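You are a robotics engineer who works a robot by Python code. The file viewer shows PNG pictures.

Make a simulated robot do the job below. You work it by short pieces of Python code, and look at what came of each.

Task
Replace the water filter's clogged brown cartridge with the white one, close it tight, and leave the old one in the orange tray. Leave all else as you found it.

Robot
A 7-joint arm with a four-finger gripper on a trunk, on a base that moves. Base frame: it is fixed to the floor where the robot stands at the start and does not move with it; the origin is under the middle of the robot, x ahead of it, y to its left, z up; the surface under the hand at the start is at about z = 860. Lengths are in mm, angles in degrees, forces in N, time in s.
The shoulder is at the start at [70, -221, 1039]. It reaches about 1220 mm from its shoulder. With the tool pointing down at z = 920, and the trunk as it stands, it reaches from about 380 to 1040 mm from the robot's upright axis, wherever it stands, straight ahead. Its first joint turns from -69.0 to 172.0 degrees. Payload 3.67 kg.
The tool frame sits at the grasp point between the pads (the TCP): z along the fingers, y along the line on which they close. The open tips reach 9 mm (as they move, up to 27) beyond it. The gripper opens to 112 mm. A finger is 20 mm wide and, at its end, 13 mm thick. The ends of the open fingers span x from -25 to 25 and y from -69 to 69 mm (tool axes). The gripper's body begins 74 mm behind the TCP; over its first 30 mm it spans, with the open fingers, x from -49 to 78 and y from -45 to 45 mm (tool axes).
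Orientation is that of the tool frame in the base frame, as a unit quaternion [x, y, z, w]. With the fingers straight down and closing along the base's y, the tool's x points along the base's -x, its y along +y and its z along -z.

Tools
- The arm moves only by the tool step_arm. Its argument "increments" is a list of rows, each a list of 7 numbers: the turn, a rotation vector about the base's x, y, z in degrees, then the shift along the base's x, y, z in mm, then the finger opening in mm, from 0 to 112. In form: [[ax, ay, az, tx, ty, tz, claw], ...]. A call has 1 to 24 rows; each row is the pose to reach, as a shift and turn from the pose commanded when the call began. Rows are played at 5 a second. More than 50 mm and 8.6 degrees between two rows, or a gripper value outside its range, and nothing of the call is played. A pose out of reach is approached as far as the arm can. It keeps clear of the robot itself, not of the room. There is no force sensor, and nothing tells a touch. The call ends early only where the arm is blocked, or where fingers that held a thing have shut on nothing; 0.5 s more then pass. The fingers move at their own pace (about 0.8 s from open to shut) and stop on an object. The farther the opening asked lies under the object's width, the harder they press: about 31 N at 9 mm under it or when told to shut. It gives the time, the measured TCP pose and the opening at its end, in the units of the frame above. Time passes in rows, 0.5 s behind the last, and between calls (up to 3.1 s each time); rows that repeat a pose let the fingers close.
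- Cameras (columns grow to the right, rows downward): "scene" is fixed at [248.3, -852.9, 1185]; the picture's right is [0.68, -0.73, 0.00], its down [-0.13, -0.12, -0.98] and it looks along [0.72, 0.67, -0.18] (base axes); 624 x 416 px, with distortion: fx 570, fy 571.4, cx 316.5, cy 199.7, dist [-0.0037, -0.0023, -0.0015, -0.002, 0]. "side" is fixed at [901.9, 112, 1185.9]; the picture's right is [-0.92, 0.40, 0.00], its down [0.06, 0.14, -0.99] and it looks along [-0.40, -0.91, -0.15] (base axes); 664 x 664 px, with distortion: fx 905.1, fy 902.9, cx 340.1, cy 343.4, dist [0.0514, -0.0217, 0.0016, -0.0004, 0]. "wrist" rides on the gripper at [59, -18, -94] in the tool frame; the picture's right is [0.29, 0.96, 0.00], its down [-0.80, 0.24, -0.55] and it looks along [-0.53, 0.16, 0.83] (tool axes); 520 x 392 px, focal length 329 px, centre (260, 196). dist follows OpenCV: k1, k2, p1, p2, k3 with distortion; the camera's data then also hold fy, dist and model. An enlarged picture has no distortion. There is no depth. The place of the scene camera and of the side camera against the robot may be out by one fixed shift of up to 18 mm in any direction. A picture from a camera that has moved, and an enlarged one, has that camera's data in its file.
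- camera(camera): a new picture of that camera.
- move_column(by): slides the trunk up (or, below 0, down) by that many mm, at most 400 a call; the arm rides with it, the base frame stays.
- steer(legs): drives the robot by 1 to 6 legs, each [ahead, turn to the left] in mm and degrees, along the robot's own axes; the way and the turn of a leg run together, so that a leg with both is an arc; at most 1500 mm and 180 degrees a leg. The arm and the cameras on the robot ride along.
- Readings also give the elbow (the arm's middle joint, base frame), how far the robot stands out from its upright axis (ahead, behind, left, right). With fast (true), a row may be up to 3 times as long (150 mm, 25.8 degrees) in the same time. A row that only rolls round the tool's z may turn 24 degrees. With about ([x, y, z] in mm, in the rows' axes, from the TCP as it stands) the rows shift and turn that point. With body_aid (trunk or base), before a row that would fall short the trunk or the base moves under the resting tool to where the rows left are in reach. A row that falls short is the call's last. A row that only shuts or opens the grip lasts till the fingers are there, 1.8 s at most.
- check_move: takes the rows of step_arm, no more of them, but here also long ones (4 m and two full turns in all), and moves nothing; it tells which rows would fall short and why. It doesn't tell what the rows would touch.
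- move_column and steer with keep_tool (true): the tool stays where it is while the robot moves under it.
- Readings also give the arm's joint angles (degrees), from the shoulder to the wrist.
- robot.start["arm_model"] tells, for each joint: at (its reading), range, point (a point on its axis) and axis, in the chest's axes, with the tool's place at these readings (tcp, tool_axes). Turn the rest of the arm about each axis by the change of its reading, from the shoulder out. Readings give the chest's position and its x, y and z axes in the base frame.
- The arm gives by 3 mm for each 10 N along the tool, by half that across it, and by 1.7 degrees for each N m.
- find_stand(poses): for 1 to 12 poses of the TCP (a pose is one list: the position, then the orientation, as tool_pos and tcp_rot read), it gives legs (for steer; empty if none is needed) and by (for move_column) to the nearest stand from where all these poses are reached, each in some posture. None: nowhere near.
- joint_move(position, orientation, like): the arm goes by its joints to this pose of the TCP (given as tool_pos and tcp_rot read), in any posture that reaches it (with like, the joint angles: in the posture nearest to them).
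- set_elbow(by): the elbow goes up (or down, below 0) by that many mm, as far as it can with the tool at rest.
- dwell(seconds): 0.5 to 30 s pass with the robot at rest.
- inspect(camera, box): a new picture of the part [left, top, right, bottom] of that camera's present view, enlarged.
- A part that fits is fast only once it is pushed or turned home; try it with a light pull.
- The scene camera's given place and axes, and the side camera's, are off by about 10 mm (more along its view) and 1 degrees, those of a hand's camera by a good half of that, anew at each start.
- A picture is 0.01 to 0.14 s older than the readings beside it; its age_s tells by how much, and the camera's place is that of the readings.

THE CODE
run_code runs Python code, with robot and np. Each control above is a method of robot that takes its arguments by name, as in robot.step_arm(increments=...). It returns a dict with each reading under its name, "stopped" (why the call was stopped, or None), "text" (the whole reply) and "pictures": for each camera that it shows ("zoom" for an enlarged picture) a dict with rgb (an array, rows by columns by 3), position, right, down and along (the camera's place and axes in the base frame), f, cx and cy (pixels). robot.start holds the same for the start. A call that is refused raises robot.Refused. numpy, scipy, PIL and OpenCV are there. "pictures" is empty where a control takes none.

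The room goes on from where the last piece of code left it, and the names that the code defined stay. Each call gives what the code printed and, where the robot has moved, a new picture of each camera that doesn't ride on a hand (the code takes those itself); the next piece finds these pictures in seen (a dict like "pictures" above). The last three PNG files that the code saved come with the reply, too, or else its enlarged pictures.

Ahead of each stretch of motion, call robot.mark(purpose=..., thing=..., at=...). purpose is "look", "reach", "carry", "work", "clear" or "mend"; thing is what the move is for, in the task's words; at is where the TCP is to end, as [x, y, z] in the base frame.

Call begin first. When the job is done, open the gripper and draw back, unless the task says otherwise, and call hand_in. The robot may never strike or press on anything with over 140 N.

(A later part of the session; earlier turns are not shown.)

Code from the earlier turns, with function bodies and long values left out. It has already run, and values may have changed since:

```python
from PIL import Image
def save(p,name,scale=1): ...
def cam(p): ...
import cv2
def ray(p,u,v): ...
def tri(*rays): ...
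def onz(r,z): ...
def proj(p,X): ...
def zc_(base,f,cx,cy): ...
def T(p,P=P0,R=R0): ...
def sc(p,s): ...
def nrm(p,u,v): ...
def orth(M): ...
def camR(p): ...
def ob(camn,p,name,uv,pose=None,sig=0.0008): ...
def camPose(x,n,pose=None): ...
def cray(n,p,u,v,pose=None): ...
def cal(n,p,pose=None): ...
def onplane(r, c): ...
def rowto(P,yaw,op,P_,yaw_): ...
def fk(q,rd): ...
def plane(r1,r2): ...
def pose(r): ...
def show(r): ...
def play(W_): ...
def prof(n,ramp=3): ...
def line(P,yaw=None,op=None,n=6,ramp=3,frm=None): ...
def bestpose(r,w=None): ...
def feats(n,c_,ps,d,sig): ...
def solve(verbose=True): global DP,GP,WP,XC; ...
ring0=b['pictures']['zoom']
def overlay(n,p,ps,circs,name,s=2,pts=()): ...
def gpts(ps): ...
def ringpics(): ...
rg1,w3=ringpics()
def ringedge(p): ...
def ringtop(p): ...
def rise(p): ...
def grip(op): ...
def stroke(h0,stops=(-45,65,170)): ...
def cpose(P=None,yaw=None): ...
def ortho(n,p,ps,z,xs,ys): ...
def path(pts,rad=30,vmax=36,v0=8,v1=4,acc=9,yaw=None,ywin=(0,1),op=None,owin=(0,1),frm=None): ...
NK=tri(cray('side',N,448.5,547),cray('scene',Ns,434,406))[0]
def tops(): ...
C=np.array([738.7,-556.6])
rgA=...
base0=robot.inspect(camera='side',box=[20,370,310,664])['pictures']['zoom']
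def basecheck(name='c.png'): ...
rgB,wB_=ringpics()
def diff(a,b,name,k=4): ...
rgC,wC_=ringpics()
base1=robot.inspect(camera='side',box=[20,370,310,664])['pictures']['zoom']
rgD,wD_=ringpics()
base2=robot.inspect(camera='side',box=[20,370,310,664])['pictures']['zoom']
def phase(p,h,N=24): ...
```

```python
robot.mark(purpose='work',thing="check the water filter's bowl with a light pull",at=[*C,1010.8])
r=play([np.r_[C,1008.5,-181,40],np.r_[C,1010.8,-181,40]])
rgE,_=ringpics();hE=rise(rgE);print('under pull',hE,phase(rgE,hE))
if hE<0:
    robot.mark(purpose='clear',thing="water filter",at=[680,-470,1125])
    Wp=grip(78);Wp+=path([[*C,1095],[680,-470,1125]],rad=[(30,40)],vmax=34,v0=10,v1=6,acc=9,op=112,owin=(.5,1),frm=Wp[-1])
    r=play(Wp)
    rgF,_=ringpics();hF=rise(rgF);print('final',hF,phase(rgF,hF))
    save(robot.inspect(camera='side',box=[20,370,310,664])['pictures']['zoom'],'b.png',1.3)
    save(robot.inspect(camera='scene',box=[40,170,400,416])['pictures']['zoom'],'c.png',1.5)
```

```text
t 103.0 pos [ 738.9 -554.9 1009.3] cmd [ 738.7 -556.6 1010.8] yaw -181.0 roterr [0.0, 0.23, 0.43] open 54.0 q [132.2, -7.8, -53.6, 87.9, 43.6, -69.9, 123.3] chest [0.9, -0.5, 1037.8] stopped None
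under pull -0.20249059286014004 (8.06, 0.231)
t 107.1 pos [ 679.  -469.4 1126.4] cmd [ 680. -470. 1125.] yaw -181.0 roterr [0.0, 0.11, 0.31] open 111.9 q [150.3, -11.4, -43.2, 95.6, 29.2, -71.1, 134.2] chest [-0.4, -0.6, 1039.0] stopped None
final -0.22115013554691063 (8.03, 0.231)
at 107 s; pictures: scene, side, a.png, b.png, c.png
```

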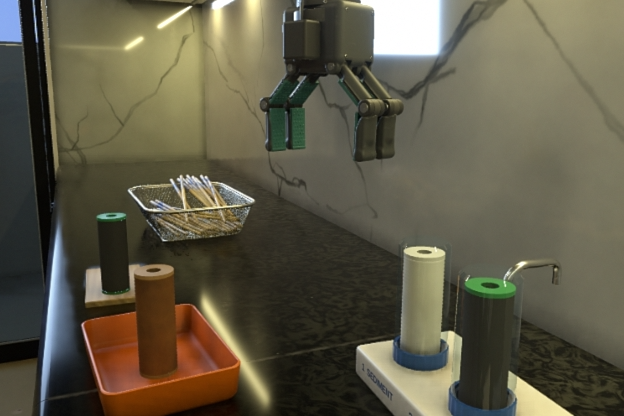

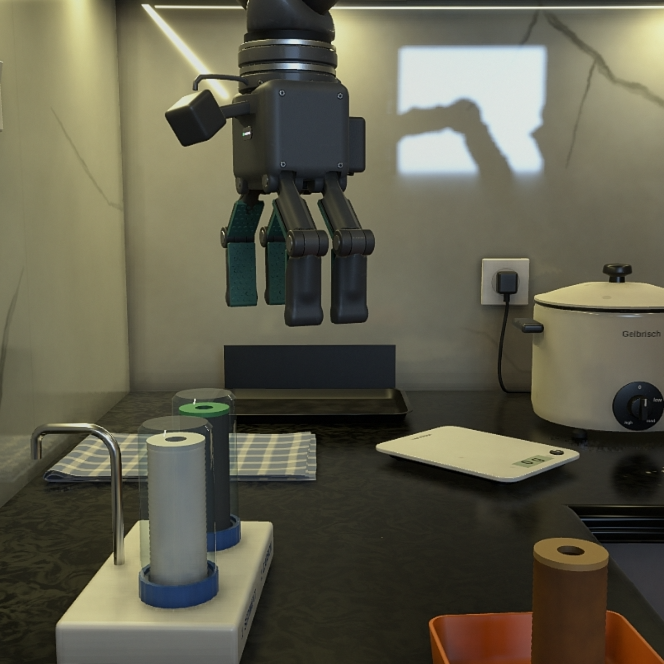

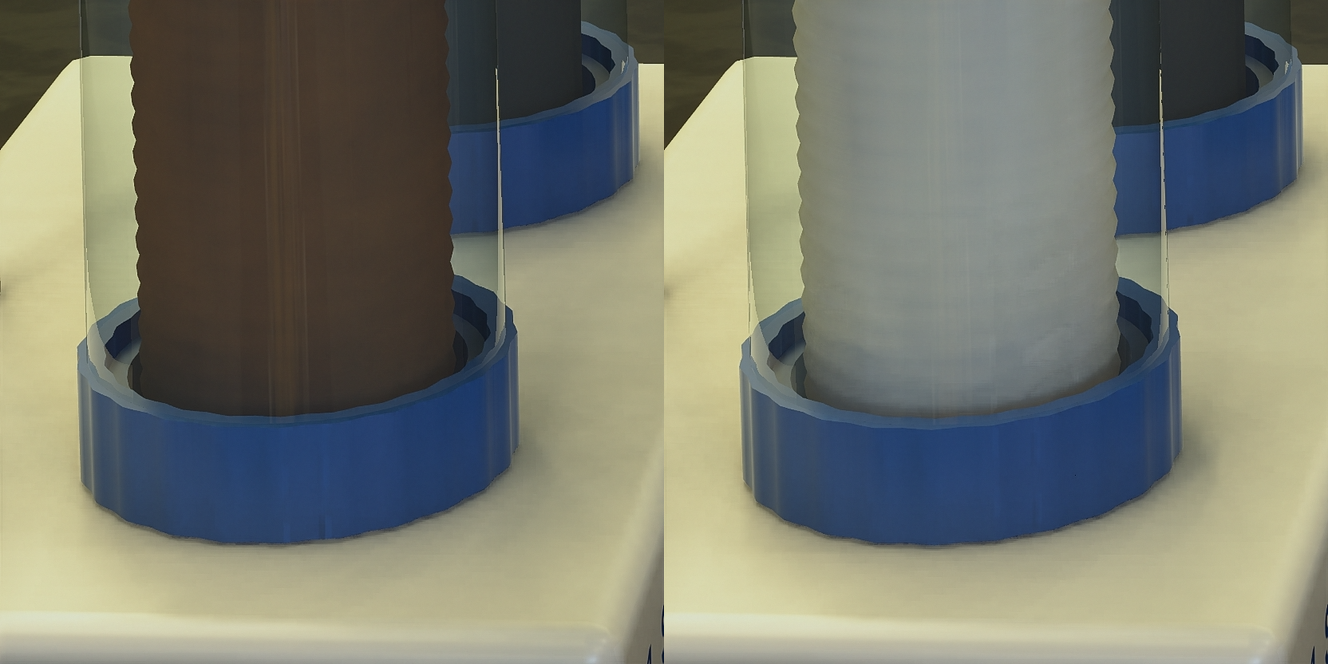

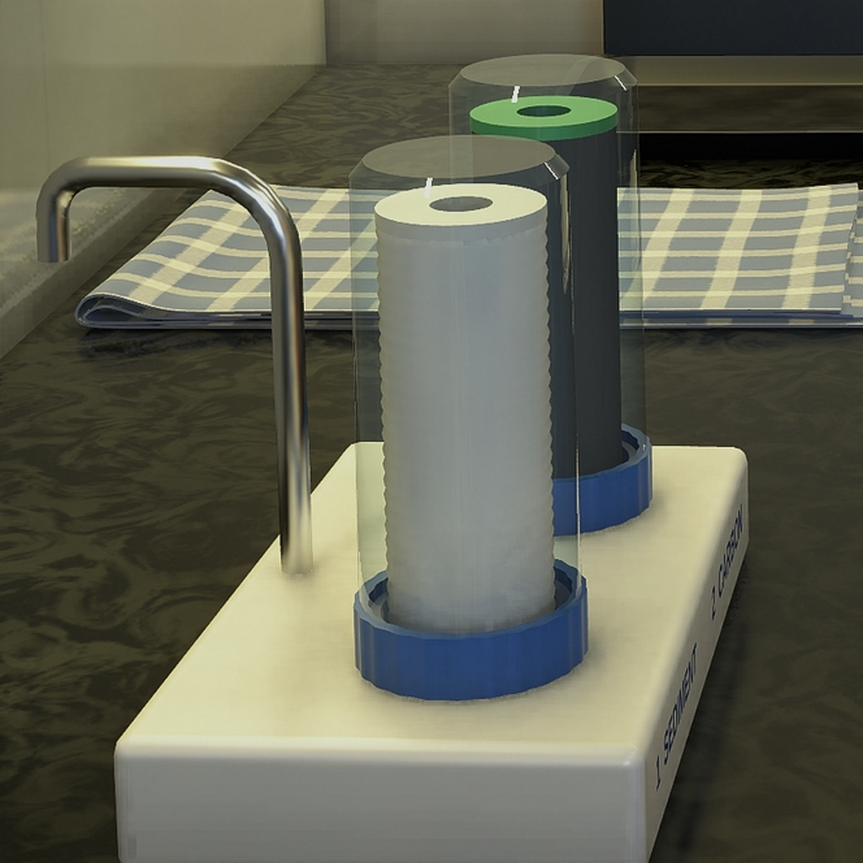

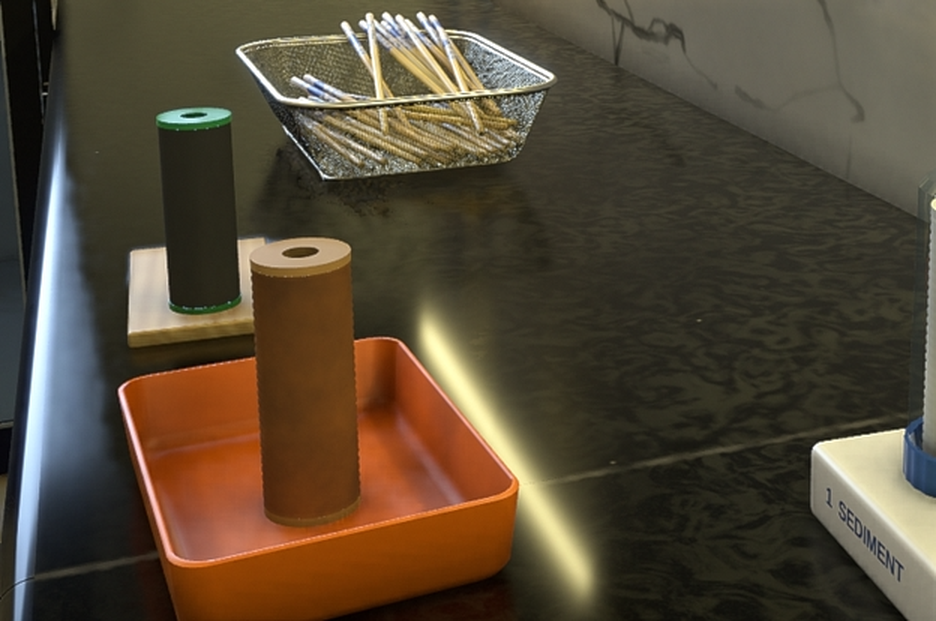

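Request:
hand_in()

```text
Handed in.
```

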